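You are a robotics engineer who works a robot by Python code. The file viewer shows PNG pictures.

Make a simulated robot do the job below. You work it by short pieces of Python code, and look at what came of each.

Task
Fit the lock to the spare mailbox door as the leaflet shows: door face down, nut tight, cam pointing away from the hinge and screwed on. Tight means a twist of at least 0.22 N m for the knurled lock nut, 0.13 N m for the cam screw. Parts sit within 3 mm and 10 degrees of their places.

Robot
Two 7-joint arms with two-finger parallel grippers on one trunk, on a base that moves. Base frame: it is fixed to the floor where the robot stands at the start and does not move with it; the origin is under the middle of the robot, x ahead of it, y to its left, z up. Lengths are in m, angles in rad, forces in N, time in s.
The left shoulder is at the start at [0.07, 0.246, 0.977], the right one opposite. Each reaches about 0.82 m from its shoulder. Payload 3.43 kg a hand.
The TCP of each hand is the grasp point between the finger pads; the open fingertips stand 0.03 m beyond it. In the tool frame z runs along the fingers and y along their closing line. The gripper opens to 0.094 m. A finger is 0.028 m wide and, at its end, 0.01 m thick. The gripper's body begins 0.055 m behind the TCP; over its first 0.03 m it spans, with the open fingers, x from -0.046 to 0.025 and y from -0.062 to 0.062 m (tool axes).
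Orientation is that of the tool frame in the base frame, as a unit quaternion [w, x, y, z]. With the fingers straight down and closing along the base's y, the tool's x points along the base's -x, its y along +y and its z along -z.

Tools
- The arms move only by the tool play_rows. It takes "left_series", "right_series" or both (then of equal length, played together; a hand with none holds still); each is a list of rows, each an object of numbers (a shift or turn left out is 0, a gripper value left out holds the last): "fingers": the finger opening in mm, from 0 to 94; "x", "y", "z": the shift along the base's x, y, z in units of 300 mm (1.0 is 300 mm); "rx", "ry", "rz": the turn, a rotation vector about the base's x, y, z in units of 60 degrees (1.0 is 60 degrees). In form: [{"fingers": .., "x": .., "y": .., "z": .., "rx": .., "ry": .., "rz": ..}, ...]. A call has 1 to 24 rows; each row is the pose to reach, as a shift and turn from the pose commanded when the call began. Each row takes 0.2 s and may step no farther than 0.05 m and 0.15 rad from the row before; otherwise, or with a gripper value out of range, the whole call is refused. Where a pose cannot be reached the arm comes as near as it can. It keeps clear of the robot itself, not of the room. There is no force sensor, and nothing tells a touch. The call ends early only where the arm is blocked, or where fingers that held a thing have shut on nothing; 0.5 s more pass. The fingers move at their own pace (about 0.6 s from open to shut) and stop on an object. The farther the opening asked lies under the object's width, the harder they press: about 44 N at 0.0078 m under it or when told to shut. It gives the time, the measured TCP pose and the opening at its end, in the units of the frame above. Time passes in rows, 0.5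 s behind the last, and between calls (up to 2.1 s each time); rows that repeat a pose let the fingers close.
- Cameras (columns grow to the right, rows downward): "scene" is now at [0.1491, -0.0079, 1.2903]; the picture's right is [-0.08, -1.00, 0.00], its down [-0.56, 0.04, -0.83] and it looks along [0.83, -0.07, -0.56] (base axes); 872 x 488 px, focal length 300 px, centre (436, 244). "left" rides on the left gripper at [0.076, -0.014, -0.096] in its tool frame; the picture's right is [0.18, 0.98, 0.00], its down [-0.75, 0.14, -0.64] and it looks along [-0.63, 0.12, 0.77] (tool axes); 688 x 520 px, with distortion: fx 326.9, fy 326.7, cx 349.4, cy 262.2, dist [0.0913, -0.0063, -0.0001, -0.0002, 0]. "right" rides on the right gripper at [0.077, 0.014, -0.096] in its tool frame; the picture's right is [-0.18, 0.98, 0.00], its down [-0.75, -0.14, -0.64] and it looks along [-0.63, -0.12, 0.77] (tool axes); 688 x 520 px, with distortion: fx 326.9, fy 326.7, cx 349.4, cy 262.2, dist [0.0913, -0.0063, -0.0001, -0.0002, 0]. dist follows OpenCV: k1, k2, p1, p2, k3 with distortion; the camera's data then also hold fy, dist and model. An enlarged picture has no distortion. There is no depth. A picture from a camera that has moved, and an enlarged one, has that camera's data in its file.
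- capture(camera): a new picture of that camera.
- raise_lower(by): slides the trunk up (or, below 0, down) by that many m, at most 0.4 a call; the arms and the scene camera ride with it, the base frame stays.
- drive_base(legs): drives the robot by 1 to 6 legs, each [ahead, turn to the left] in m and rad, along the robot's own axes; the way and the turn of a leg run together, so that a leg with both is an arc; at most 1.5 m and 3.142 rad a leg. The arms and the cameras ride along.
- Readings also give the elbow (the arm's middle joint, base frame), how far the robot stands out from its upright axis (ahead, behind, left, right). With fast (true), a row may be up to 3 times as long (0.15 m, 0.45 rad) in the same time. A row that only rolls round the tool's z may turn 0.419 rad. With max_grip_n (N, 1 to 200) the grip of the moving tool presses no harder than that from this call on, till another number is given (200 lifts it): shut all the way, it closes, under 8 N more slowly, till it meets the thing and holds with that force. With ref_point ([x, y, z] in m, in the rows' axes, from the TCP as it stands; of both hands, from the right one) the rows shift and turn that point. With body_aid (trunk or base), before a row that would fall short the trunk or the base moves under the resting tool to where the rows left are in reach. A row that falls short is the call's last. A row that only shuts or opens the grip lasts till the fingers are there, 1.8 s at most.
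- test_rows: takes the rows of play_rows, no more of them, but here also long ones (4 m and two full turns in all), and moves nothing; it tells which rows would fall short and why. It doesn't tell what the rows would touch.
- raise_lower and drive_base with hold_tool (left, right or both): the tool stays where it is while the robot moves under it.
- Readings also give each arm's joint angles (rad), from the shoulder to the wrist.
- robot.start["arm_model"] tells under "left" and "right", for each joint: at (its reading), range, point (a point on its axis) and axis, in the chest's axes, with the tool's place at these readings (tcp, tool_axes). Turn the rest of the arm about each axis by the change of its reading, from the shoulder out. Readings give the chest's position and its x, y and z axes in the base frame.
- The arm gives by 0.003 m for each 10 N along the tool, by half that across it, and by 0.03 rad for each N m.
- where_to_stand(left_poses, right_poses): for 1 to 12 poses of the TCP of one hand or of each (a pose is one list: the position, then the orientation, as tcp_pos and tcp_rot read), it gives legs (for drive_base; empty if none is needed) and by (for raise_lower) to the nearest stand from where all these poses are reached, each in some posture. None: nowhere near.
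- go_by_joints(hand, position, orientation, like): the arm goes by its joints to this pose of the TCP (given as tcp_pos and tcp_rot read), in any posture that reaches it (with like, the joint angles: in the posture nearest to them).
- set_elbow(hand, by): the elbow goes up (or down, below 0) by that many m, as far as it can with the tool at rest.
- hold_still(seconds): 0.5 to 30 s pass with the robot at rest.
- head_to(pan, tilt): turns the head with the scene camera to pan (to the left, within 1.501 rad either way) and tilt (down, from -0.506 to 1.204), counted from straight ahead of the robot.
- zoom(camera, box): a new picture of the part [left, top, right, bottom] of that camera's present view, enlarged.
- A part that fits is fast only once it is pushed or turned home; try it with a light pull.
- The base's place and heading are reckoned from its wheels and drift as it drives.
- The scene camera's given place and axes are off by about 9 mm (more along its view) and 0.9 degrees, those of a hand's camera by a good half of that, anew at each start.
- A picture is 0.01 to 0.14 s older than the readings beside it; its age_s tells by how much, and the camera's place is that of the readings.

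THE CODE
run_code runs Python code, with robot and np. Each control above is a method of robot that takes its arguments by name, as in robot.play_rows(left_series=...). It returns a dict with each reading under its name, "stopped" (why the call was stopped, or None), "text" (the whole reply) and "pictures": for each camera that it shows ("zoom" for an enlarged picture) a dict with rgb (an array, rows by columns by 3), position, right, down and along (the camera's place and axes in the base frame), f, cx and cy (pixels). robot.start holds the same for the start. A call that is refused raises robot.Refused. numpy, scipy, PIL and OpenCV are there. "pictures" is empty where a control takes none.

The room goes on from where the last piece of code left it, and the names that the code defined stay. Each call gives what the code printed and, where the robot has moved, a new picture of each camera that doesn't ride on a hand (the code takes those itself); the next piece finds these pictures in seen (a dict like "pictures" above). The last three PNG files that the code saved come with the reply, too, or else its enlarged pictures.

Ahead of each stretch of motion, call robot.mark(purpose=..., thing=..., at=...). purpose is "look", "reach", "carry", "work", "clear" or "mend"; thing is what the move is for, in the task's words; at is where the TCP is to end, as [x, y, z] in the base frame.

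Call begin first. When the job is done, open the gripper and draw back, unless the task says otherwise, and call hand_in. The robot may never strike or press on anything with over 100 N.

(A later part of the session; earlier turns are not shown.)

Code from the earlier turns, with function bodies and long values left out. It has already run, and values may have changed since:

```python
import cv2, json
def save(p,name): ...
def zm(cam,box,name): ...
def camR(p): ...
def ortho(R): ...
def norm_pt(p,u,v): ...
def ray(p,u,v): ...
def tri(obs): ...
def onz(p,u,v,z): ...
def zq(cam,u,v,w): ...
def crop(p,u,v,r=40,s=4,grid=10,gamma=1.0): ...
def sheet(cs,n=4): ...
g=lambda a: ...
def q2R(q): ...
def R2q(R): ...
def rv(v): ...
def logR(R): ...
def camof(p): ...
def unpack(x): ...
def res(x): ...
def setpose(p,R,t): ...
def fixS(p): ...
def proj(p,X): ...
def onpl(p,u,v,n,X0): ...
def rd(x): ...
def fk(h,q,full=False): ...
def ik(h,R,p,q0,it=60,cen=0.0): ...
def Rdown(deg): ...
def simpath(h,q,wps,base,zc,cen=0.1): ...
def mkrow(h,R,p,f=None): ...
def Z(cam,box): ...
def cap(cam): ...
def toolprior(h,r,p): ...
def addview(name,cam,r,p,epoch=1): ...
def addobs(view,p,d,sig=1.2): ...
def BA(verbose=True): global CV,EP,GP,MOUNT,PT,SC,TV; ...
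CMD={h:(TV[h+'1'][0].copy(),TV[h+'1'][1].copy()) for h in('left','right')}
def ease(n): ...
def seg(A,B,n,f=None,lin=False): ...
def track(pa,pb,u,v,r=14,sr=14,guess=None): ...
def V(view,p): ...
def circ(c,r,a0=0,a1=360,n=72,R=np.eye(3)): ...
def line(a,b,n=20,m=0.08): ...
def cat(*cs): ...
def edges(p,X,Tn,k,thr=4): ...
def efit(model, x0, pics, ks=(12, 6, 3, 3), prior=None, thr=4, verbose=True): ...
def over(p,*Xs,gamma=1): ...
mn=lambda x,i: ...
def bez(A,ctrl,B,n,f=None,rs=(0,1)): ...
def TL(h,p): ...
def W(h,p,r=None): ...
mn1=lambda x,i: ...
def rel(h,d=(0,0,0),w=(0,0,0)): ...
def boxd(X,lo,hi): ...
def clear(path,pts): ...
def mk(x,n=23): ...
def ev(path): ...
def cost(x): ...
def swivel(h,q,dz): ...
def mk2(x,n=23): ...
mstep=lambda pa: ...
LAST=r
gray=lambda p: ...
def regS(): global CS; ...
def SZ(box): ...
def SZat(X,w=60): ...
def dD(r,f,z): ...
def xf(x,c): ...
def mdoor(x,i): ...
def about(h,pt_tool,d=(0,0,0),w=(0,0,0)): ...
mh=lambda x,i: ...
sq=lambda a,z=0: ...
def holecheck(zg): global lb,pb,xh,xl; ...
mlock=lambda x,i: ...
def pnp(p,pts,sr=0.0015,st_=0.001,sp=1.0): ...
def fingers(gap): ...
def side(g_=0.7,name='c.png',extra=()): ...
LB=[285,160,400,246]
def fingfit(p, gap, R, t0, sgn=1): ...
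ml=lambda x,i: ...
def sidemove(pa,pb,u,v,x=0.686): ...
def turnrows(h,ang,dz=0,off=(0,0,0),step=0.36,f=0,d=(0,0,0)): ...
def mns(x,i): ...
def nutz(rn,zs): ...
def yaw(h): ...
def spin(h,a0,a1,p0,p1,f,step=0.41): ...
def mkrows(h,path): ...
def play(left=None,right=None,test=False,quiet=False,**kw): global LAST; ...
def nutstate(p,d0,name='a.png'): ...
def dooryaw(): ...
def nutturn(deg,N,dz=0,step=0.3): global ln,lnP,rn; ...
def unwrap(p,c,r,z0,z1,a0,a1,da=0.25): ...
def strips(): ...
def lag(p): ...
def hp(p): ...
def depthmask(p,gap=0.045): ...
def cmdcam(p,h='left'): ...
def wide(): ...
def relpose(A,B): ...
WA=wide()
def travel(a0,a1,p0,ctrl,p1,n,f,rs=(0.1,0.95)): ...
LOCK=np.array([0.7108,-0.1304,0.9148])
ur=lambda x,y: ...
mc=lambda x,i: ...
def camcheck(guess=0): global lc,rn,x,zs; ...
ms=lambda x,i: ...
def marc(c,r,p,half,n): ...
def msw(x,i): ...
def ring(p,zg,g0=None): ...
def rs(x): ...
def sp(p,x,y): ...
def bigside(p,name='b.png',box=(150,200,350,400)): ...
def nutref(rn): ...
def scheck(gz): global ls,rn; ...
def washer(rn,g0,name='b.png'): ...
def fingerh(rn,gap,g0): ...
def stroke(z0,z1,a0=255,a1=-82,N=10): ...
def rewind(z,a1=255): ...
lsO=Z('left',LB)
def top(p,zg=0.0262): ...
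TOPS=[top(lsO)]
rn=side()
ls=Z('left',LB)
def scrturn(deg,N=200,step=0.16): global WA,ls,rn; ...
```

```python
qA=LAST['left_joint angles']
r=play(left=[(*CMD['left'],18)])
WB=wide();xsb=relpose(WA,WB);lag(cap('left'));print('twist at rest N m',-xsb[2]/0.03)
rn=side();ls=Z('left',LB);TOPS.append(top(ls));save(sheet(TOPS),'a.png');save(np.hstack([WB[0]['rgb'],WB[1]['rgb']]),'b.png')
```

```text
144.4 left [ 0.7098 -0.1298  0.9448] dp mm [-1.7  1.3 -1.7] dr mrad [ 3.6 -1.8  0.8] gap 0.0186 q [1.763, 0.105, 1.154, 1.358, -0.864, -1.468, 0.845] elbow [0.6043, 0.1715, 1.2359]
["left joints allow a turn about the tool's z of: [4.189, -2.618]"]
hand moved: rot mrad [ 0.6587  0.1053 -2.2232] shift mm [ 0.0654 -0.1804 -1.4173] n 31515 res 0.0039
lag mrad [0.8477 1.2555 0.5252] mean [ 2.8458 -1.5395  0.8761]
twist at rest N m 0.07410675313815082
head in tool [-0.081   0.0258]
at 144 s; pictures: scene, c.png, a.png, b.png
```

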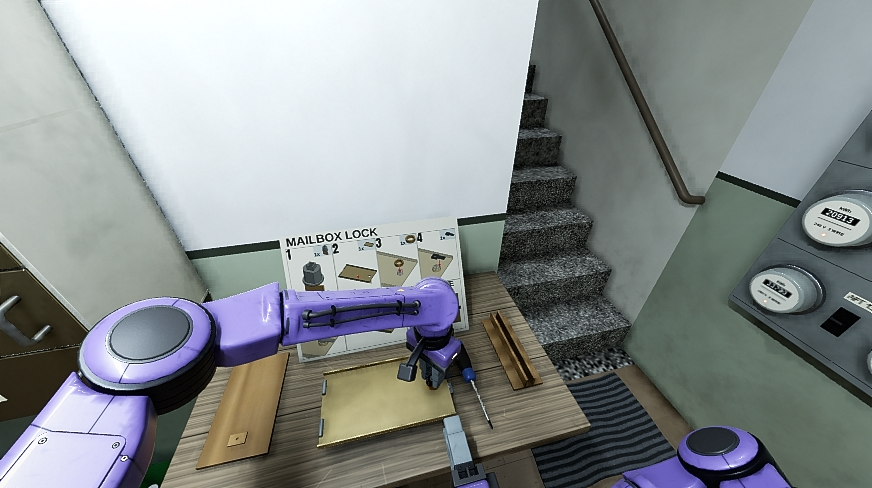

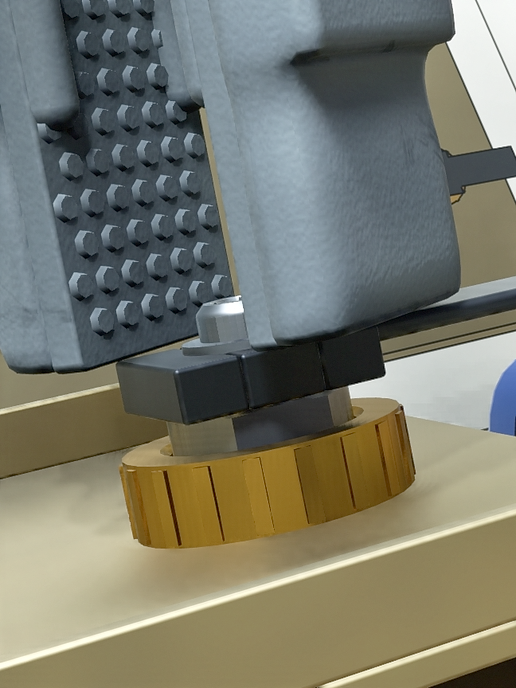

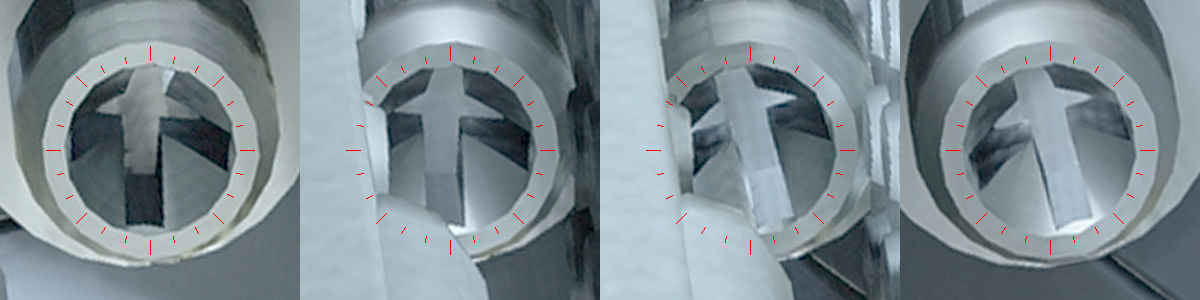

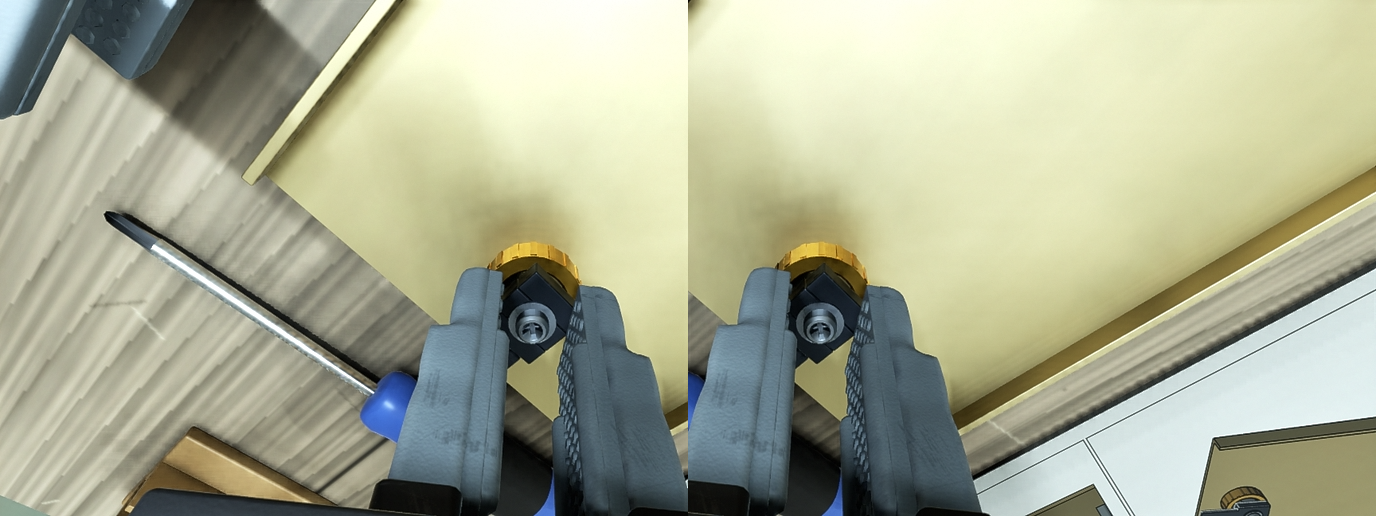

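```python
a=yaw('left');p=CMD['left'][1].copy()
r=play(left=[(Rdown(a),p,0)],max_grip_n=200)
rn=side();ls=Z('left',LB);TOPS.append(top(ls,0.025));save(sheet(TOPS),'a.png');bigside(rn,box=(150,240,350,440));W0=wide()
```

```text
145.0 left [ 0.7098 -0.1298  0.9453] dp mm [-1.7  1.3 -1.2] dr mrad [ 5.4 -2.6  0.8] gap 0.0077 q [1.763, 0.105, 1.154, 1.356, -0.864, -1.47, 0.845] elbow [0.6043, 0.1715, 1.2359]
["left joints allow a turn about the tool's z of: [4.189, -2.618]"]
head in tool [ 1.0851 -0.2236]
at 145 s; pictures: scene, c.png, a.png, b.png
```

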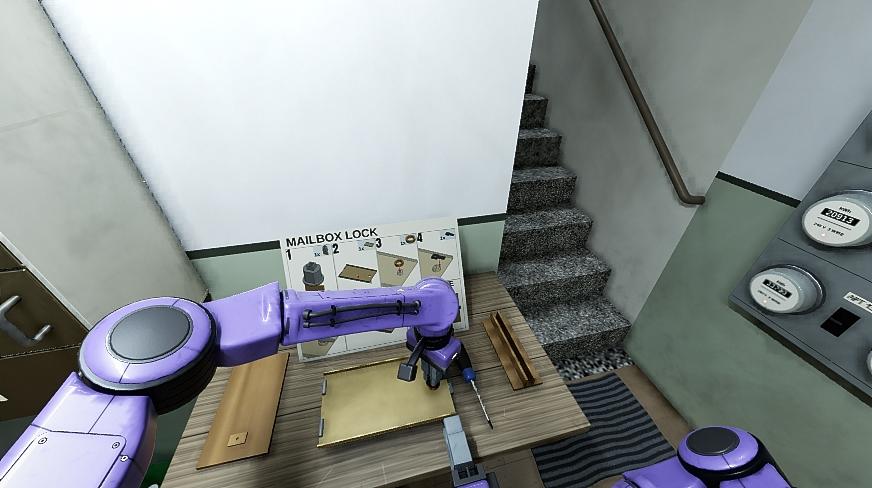

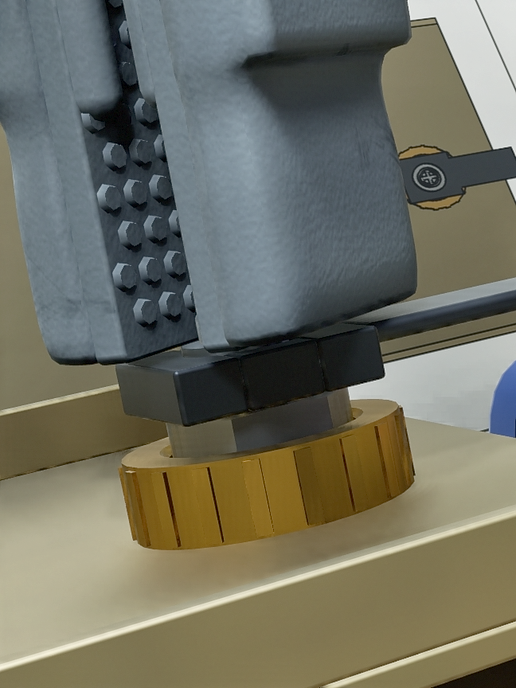

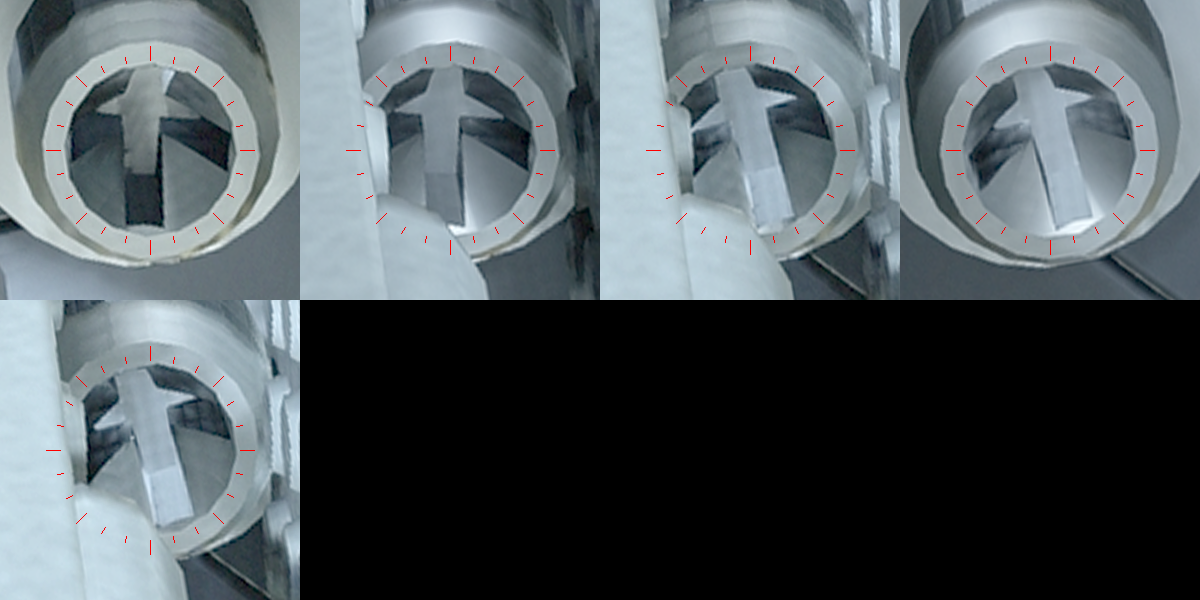

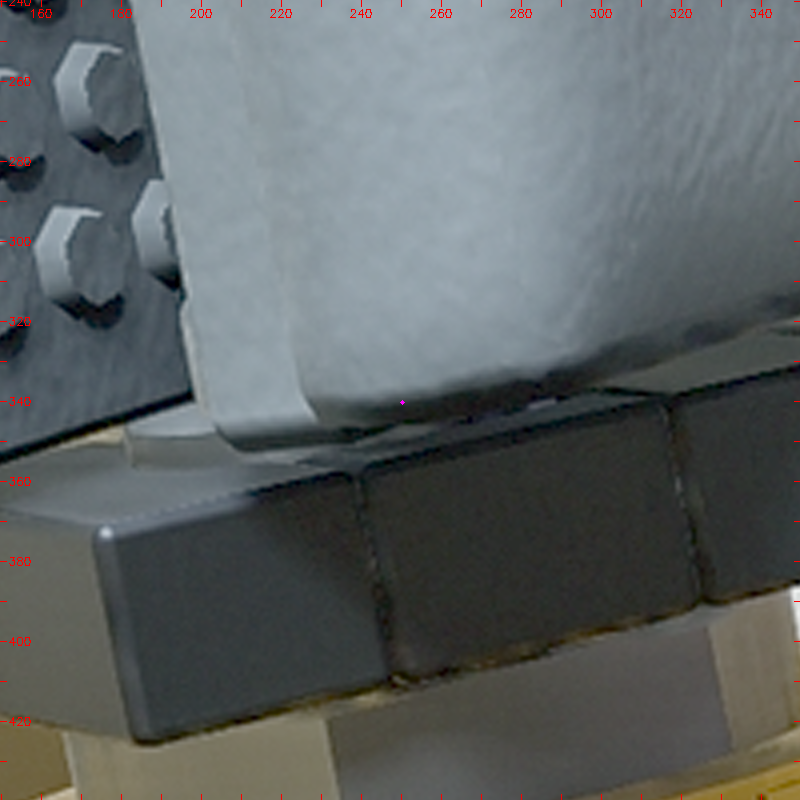

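```python
r=play(left=[(Rdown(a-d),p,0) for d in(3,5.2,6.6,7.4,7.8)])
ls=Z('left',LB);TOPS.append(top(ls,0.0255));lag(cap('left'));WA=wide()
r=play(left=[(*CMD['left'],20)])
WB=wide();xsb=relpose(WA,WB);lag(cap('left'));print('twist at rest N m',-xsb[2]/0.03)
rn=side();ls=Z('left',LB);TOPS.append(top(ls,0.025));save(sheet(TOPS[3:]),'a.png')
```

```text
146.3 left [ 0.7098 -0.1299  0.9453] dp mm [-1.7  1.2 -1.2] dr mrad [ 6.2 -1.3 10.9] gap 0.0074 q [1.752, 0.106, 1.166, 1.356, -0.874, -1.48, 0.726] elbow [0.6059, 0.1713, 1.2355]
["left joints allow a turn about the tool's z of: [4.014, -2.793]"]
head in tool [ 0.844  -0.1944]
lag mrad [10.8696  9.7121  7.1046] mean [ 5.5787 -2.5023  9.2288]
146.8 left [ 0.7099 -0.13    0.9448] dp mm [-1.6  1.1 -1.7] dr mrad [ 6.9 -4.   0.9] gap 0.0195 q [1.752, 0.108, 1.166, 1.356, -0.874, -1.482, 0.716] elbow [0.6025, 0.1718, 1.236]
["left joints allow a turn about the tool's z of: [4.014, -2.793]"]
hand moved: rot mrad [  0.2839   0.6153 -10.9352] shift mm [ 0.1532 -0.0371 -0.5274] n 30898 res 0.0044
lag mrad [ 0.9487  0.6798 -2.1561] mean [ 6.2989 -2.4253 -0.1758]
twist at rest N m 0.36450706076108114
head in tool [ 1.0159 -0.1938]
at 147 s; pictures: scene, c.png, a.png
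```

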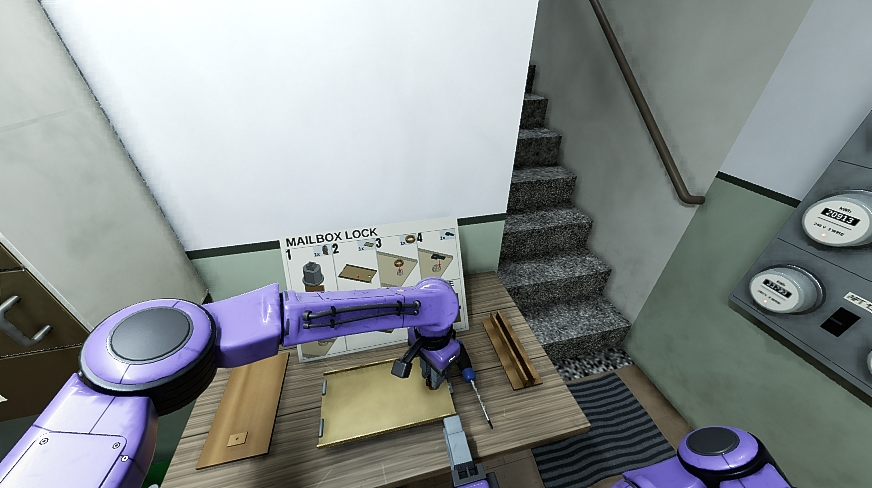

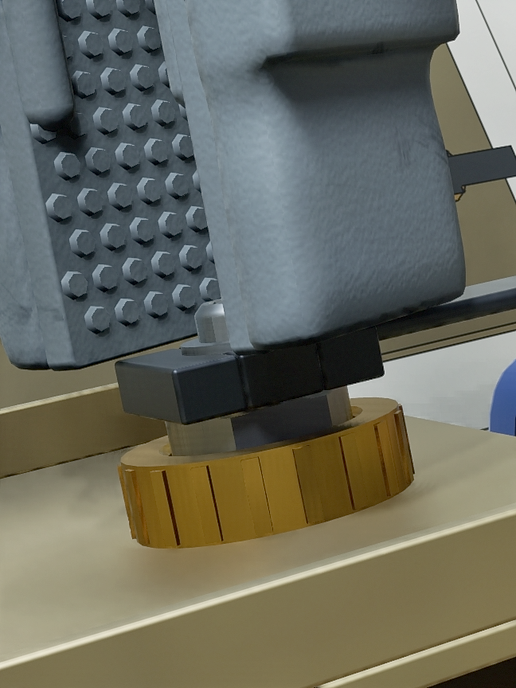

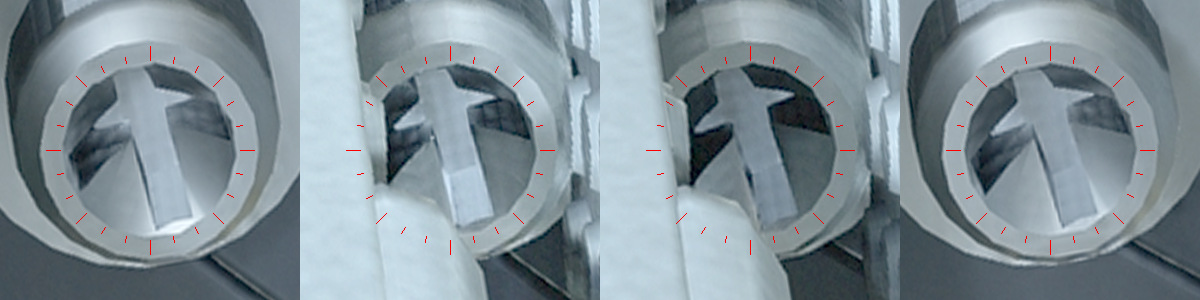

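```python
p0=CMD['left'][1].copy()
Lp=bez(CMD['left'],[p0+[0,0,0.10]],(CMD['left'][0],np.array([0.68,0.02,1.08])),9,20)
Lp=[(R,p,20 if k<1 else 94) for k,(R,p,f) in enumerate(Lp)]
Rp=seg(CMD['right'],(CMD['right'][0],np.array([0.555,-0.155,0.955])),9,27)
Rp=[(R,p,27 if k<5 else 80) for k,(R,p,f) in enumerate(Rp)]
assert play(Lp,Rp,test=True)
robot.mark(purpose='clear',thing='cam screw and spare mailbox door',at=[0.68,0.02,1.08])
r=play(Lp,Rp)
regS();pa=SZ([300,345,480,465]);pb=SZat(LOCK);save(pa,'a.png');save(pb,'b.png')
pr=W('right',cap('right'));u,v=proj(pr,LOCK)[0];rf=Z('right',[u-57,max(0,v-43),u+57,max(86,v+43)]);save(np.ascontiguousarray(np.rot90(g(rf['rgb']))),'c.png')
```

```text
every row is in reach
149.3 left [0.6796 0.0207 1.0794] dp mm [-0.4  0.7 -0.6] dr mrad [ 4.5 -0.3 -3.5] gap 0.0933 q [2.079, 0.66, 1.218, 1.892, -0.674, -1.719, 0.78] elbow [0.5637, 0.3321, 1.3079]
149.3 right [ 0.5561 -0.1572  0.9543] dp mm [ 1.1 -2.2 -0.7] dr mrad [-7.   2.1 -1. ] gap 0.0792 q [0.993, 0.726, 1.038, 2.36, -1.7, 2.152, -0.511] elbow [0.3977, -0.4716, 1.0543]
["left joints allow a turn about the tool's z of: [4.538, -3.491]", "right joints allow a turn about the tool's z of: [3.491, -2.443]"]
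regS n 38 med px 0.03 rot [ 0.1975 -0.2623  0.1856] shift at table [-0.1624  0.0521  0.3061]
at 149 s; pictures: scene, a.png, b.png, c.png
```

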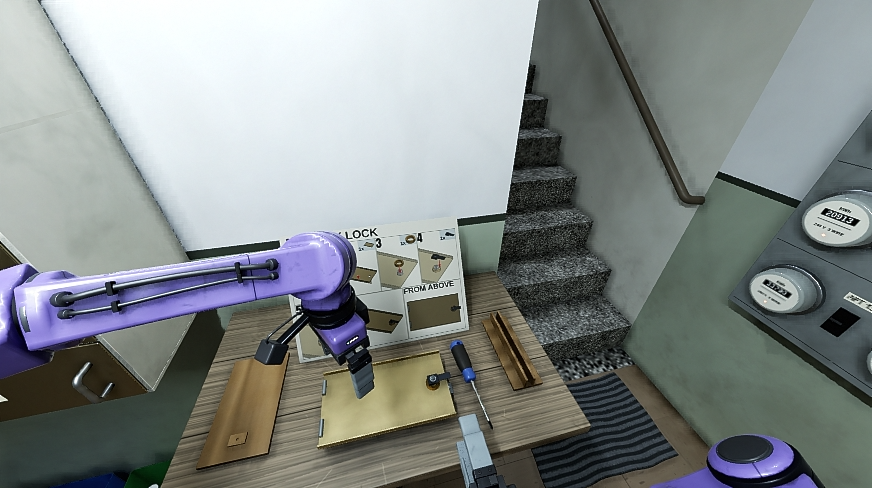

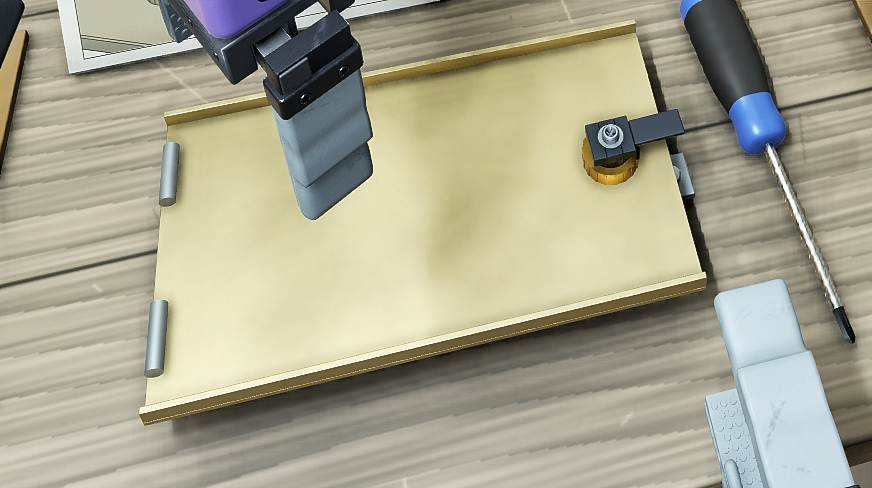

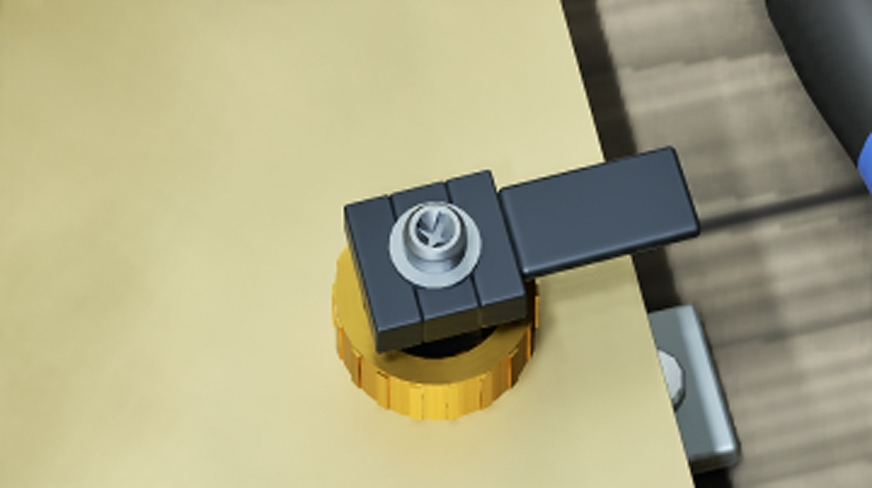

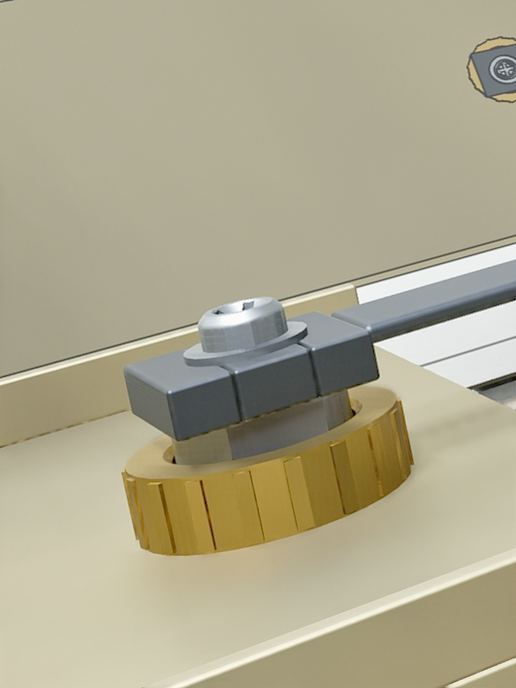

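```python
Q=np.array([onz(pb,*uv,0.9152) for uv in[(343,206),(491,170),(525,293),(375,333),(673,146),(701,230)]])
hub=Q[:4].mean(0);tip=Q[4:].mean(0);A_,B_=onz(pa,164,112,0.9048),onz(pa,634,19,0.9048)
ca=np.degrees(np.arctan2(*(tip-hub)[1::-1]));da=np.degrees(np.arctan2(*(B_-A_)[1::-1]))
print('cam',ca,'door',da,'diff',ca-da,'hub off axis mm',(hub-LOCK)[:2]*1e3)
save(crop(np.ascontiguousarray(np.rot90(g(rf['rgb']))),250,360,90,4),'a.png')
```

```text
cam -88.78463369309296 door -90.45286380641683 diff 1.6682301133238724 hub off axis mm [-0.6882  0.1203]
at 149 s; pictures: a.png
```

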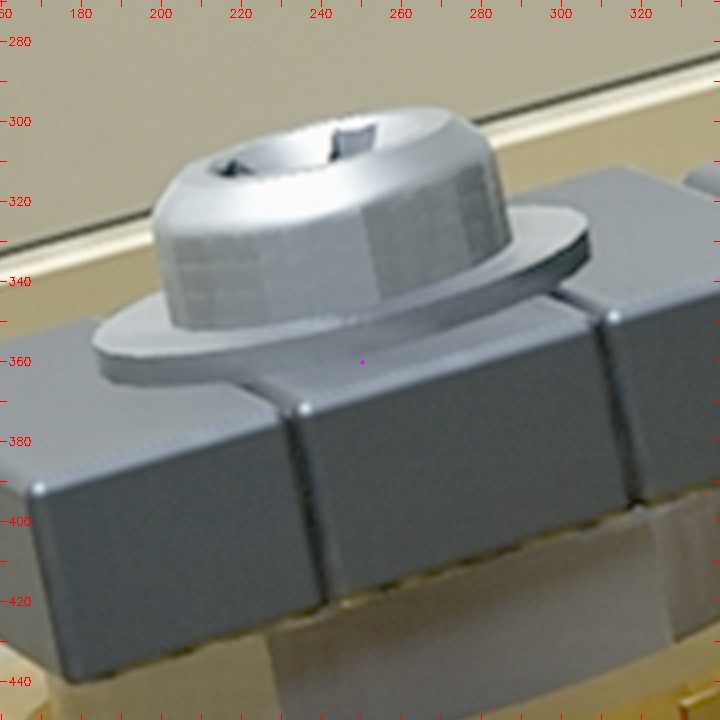

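Request:
hand_in()

```text
Handed in.
```

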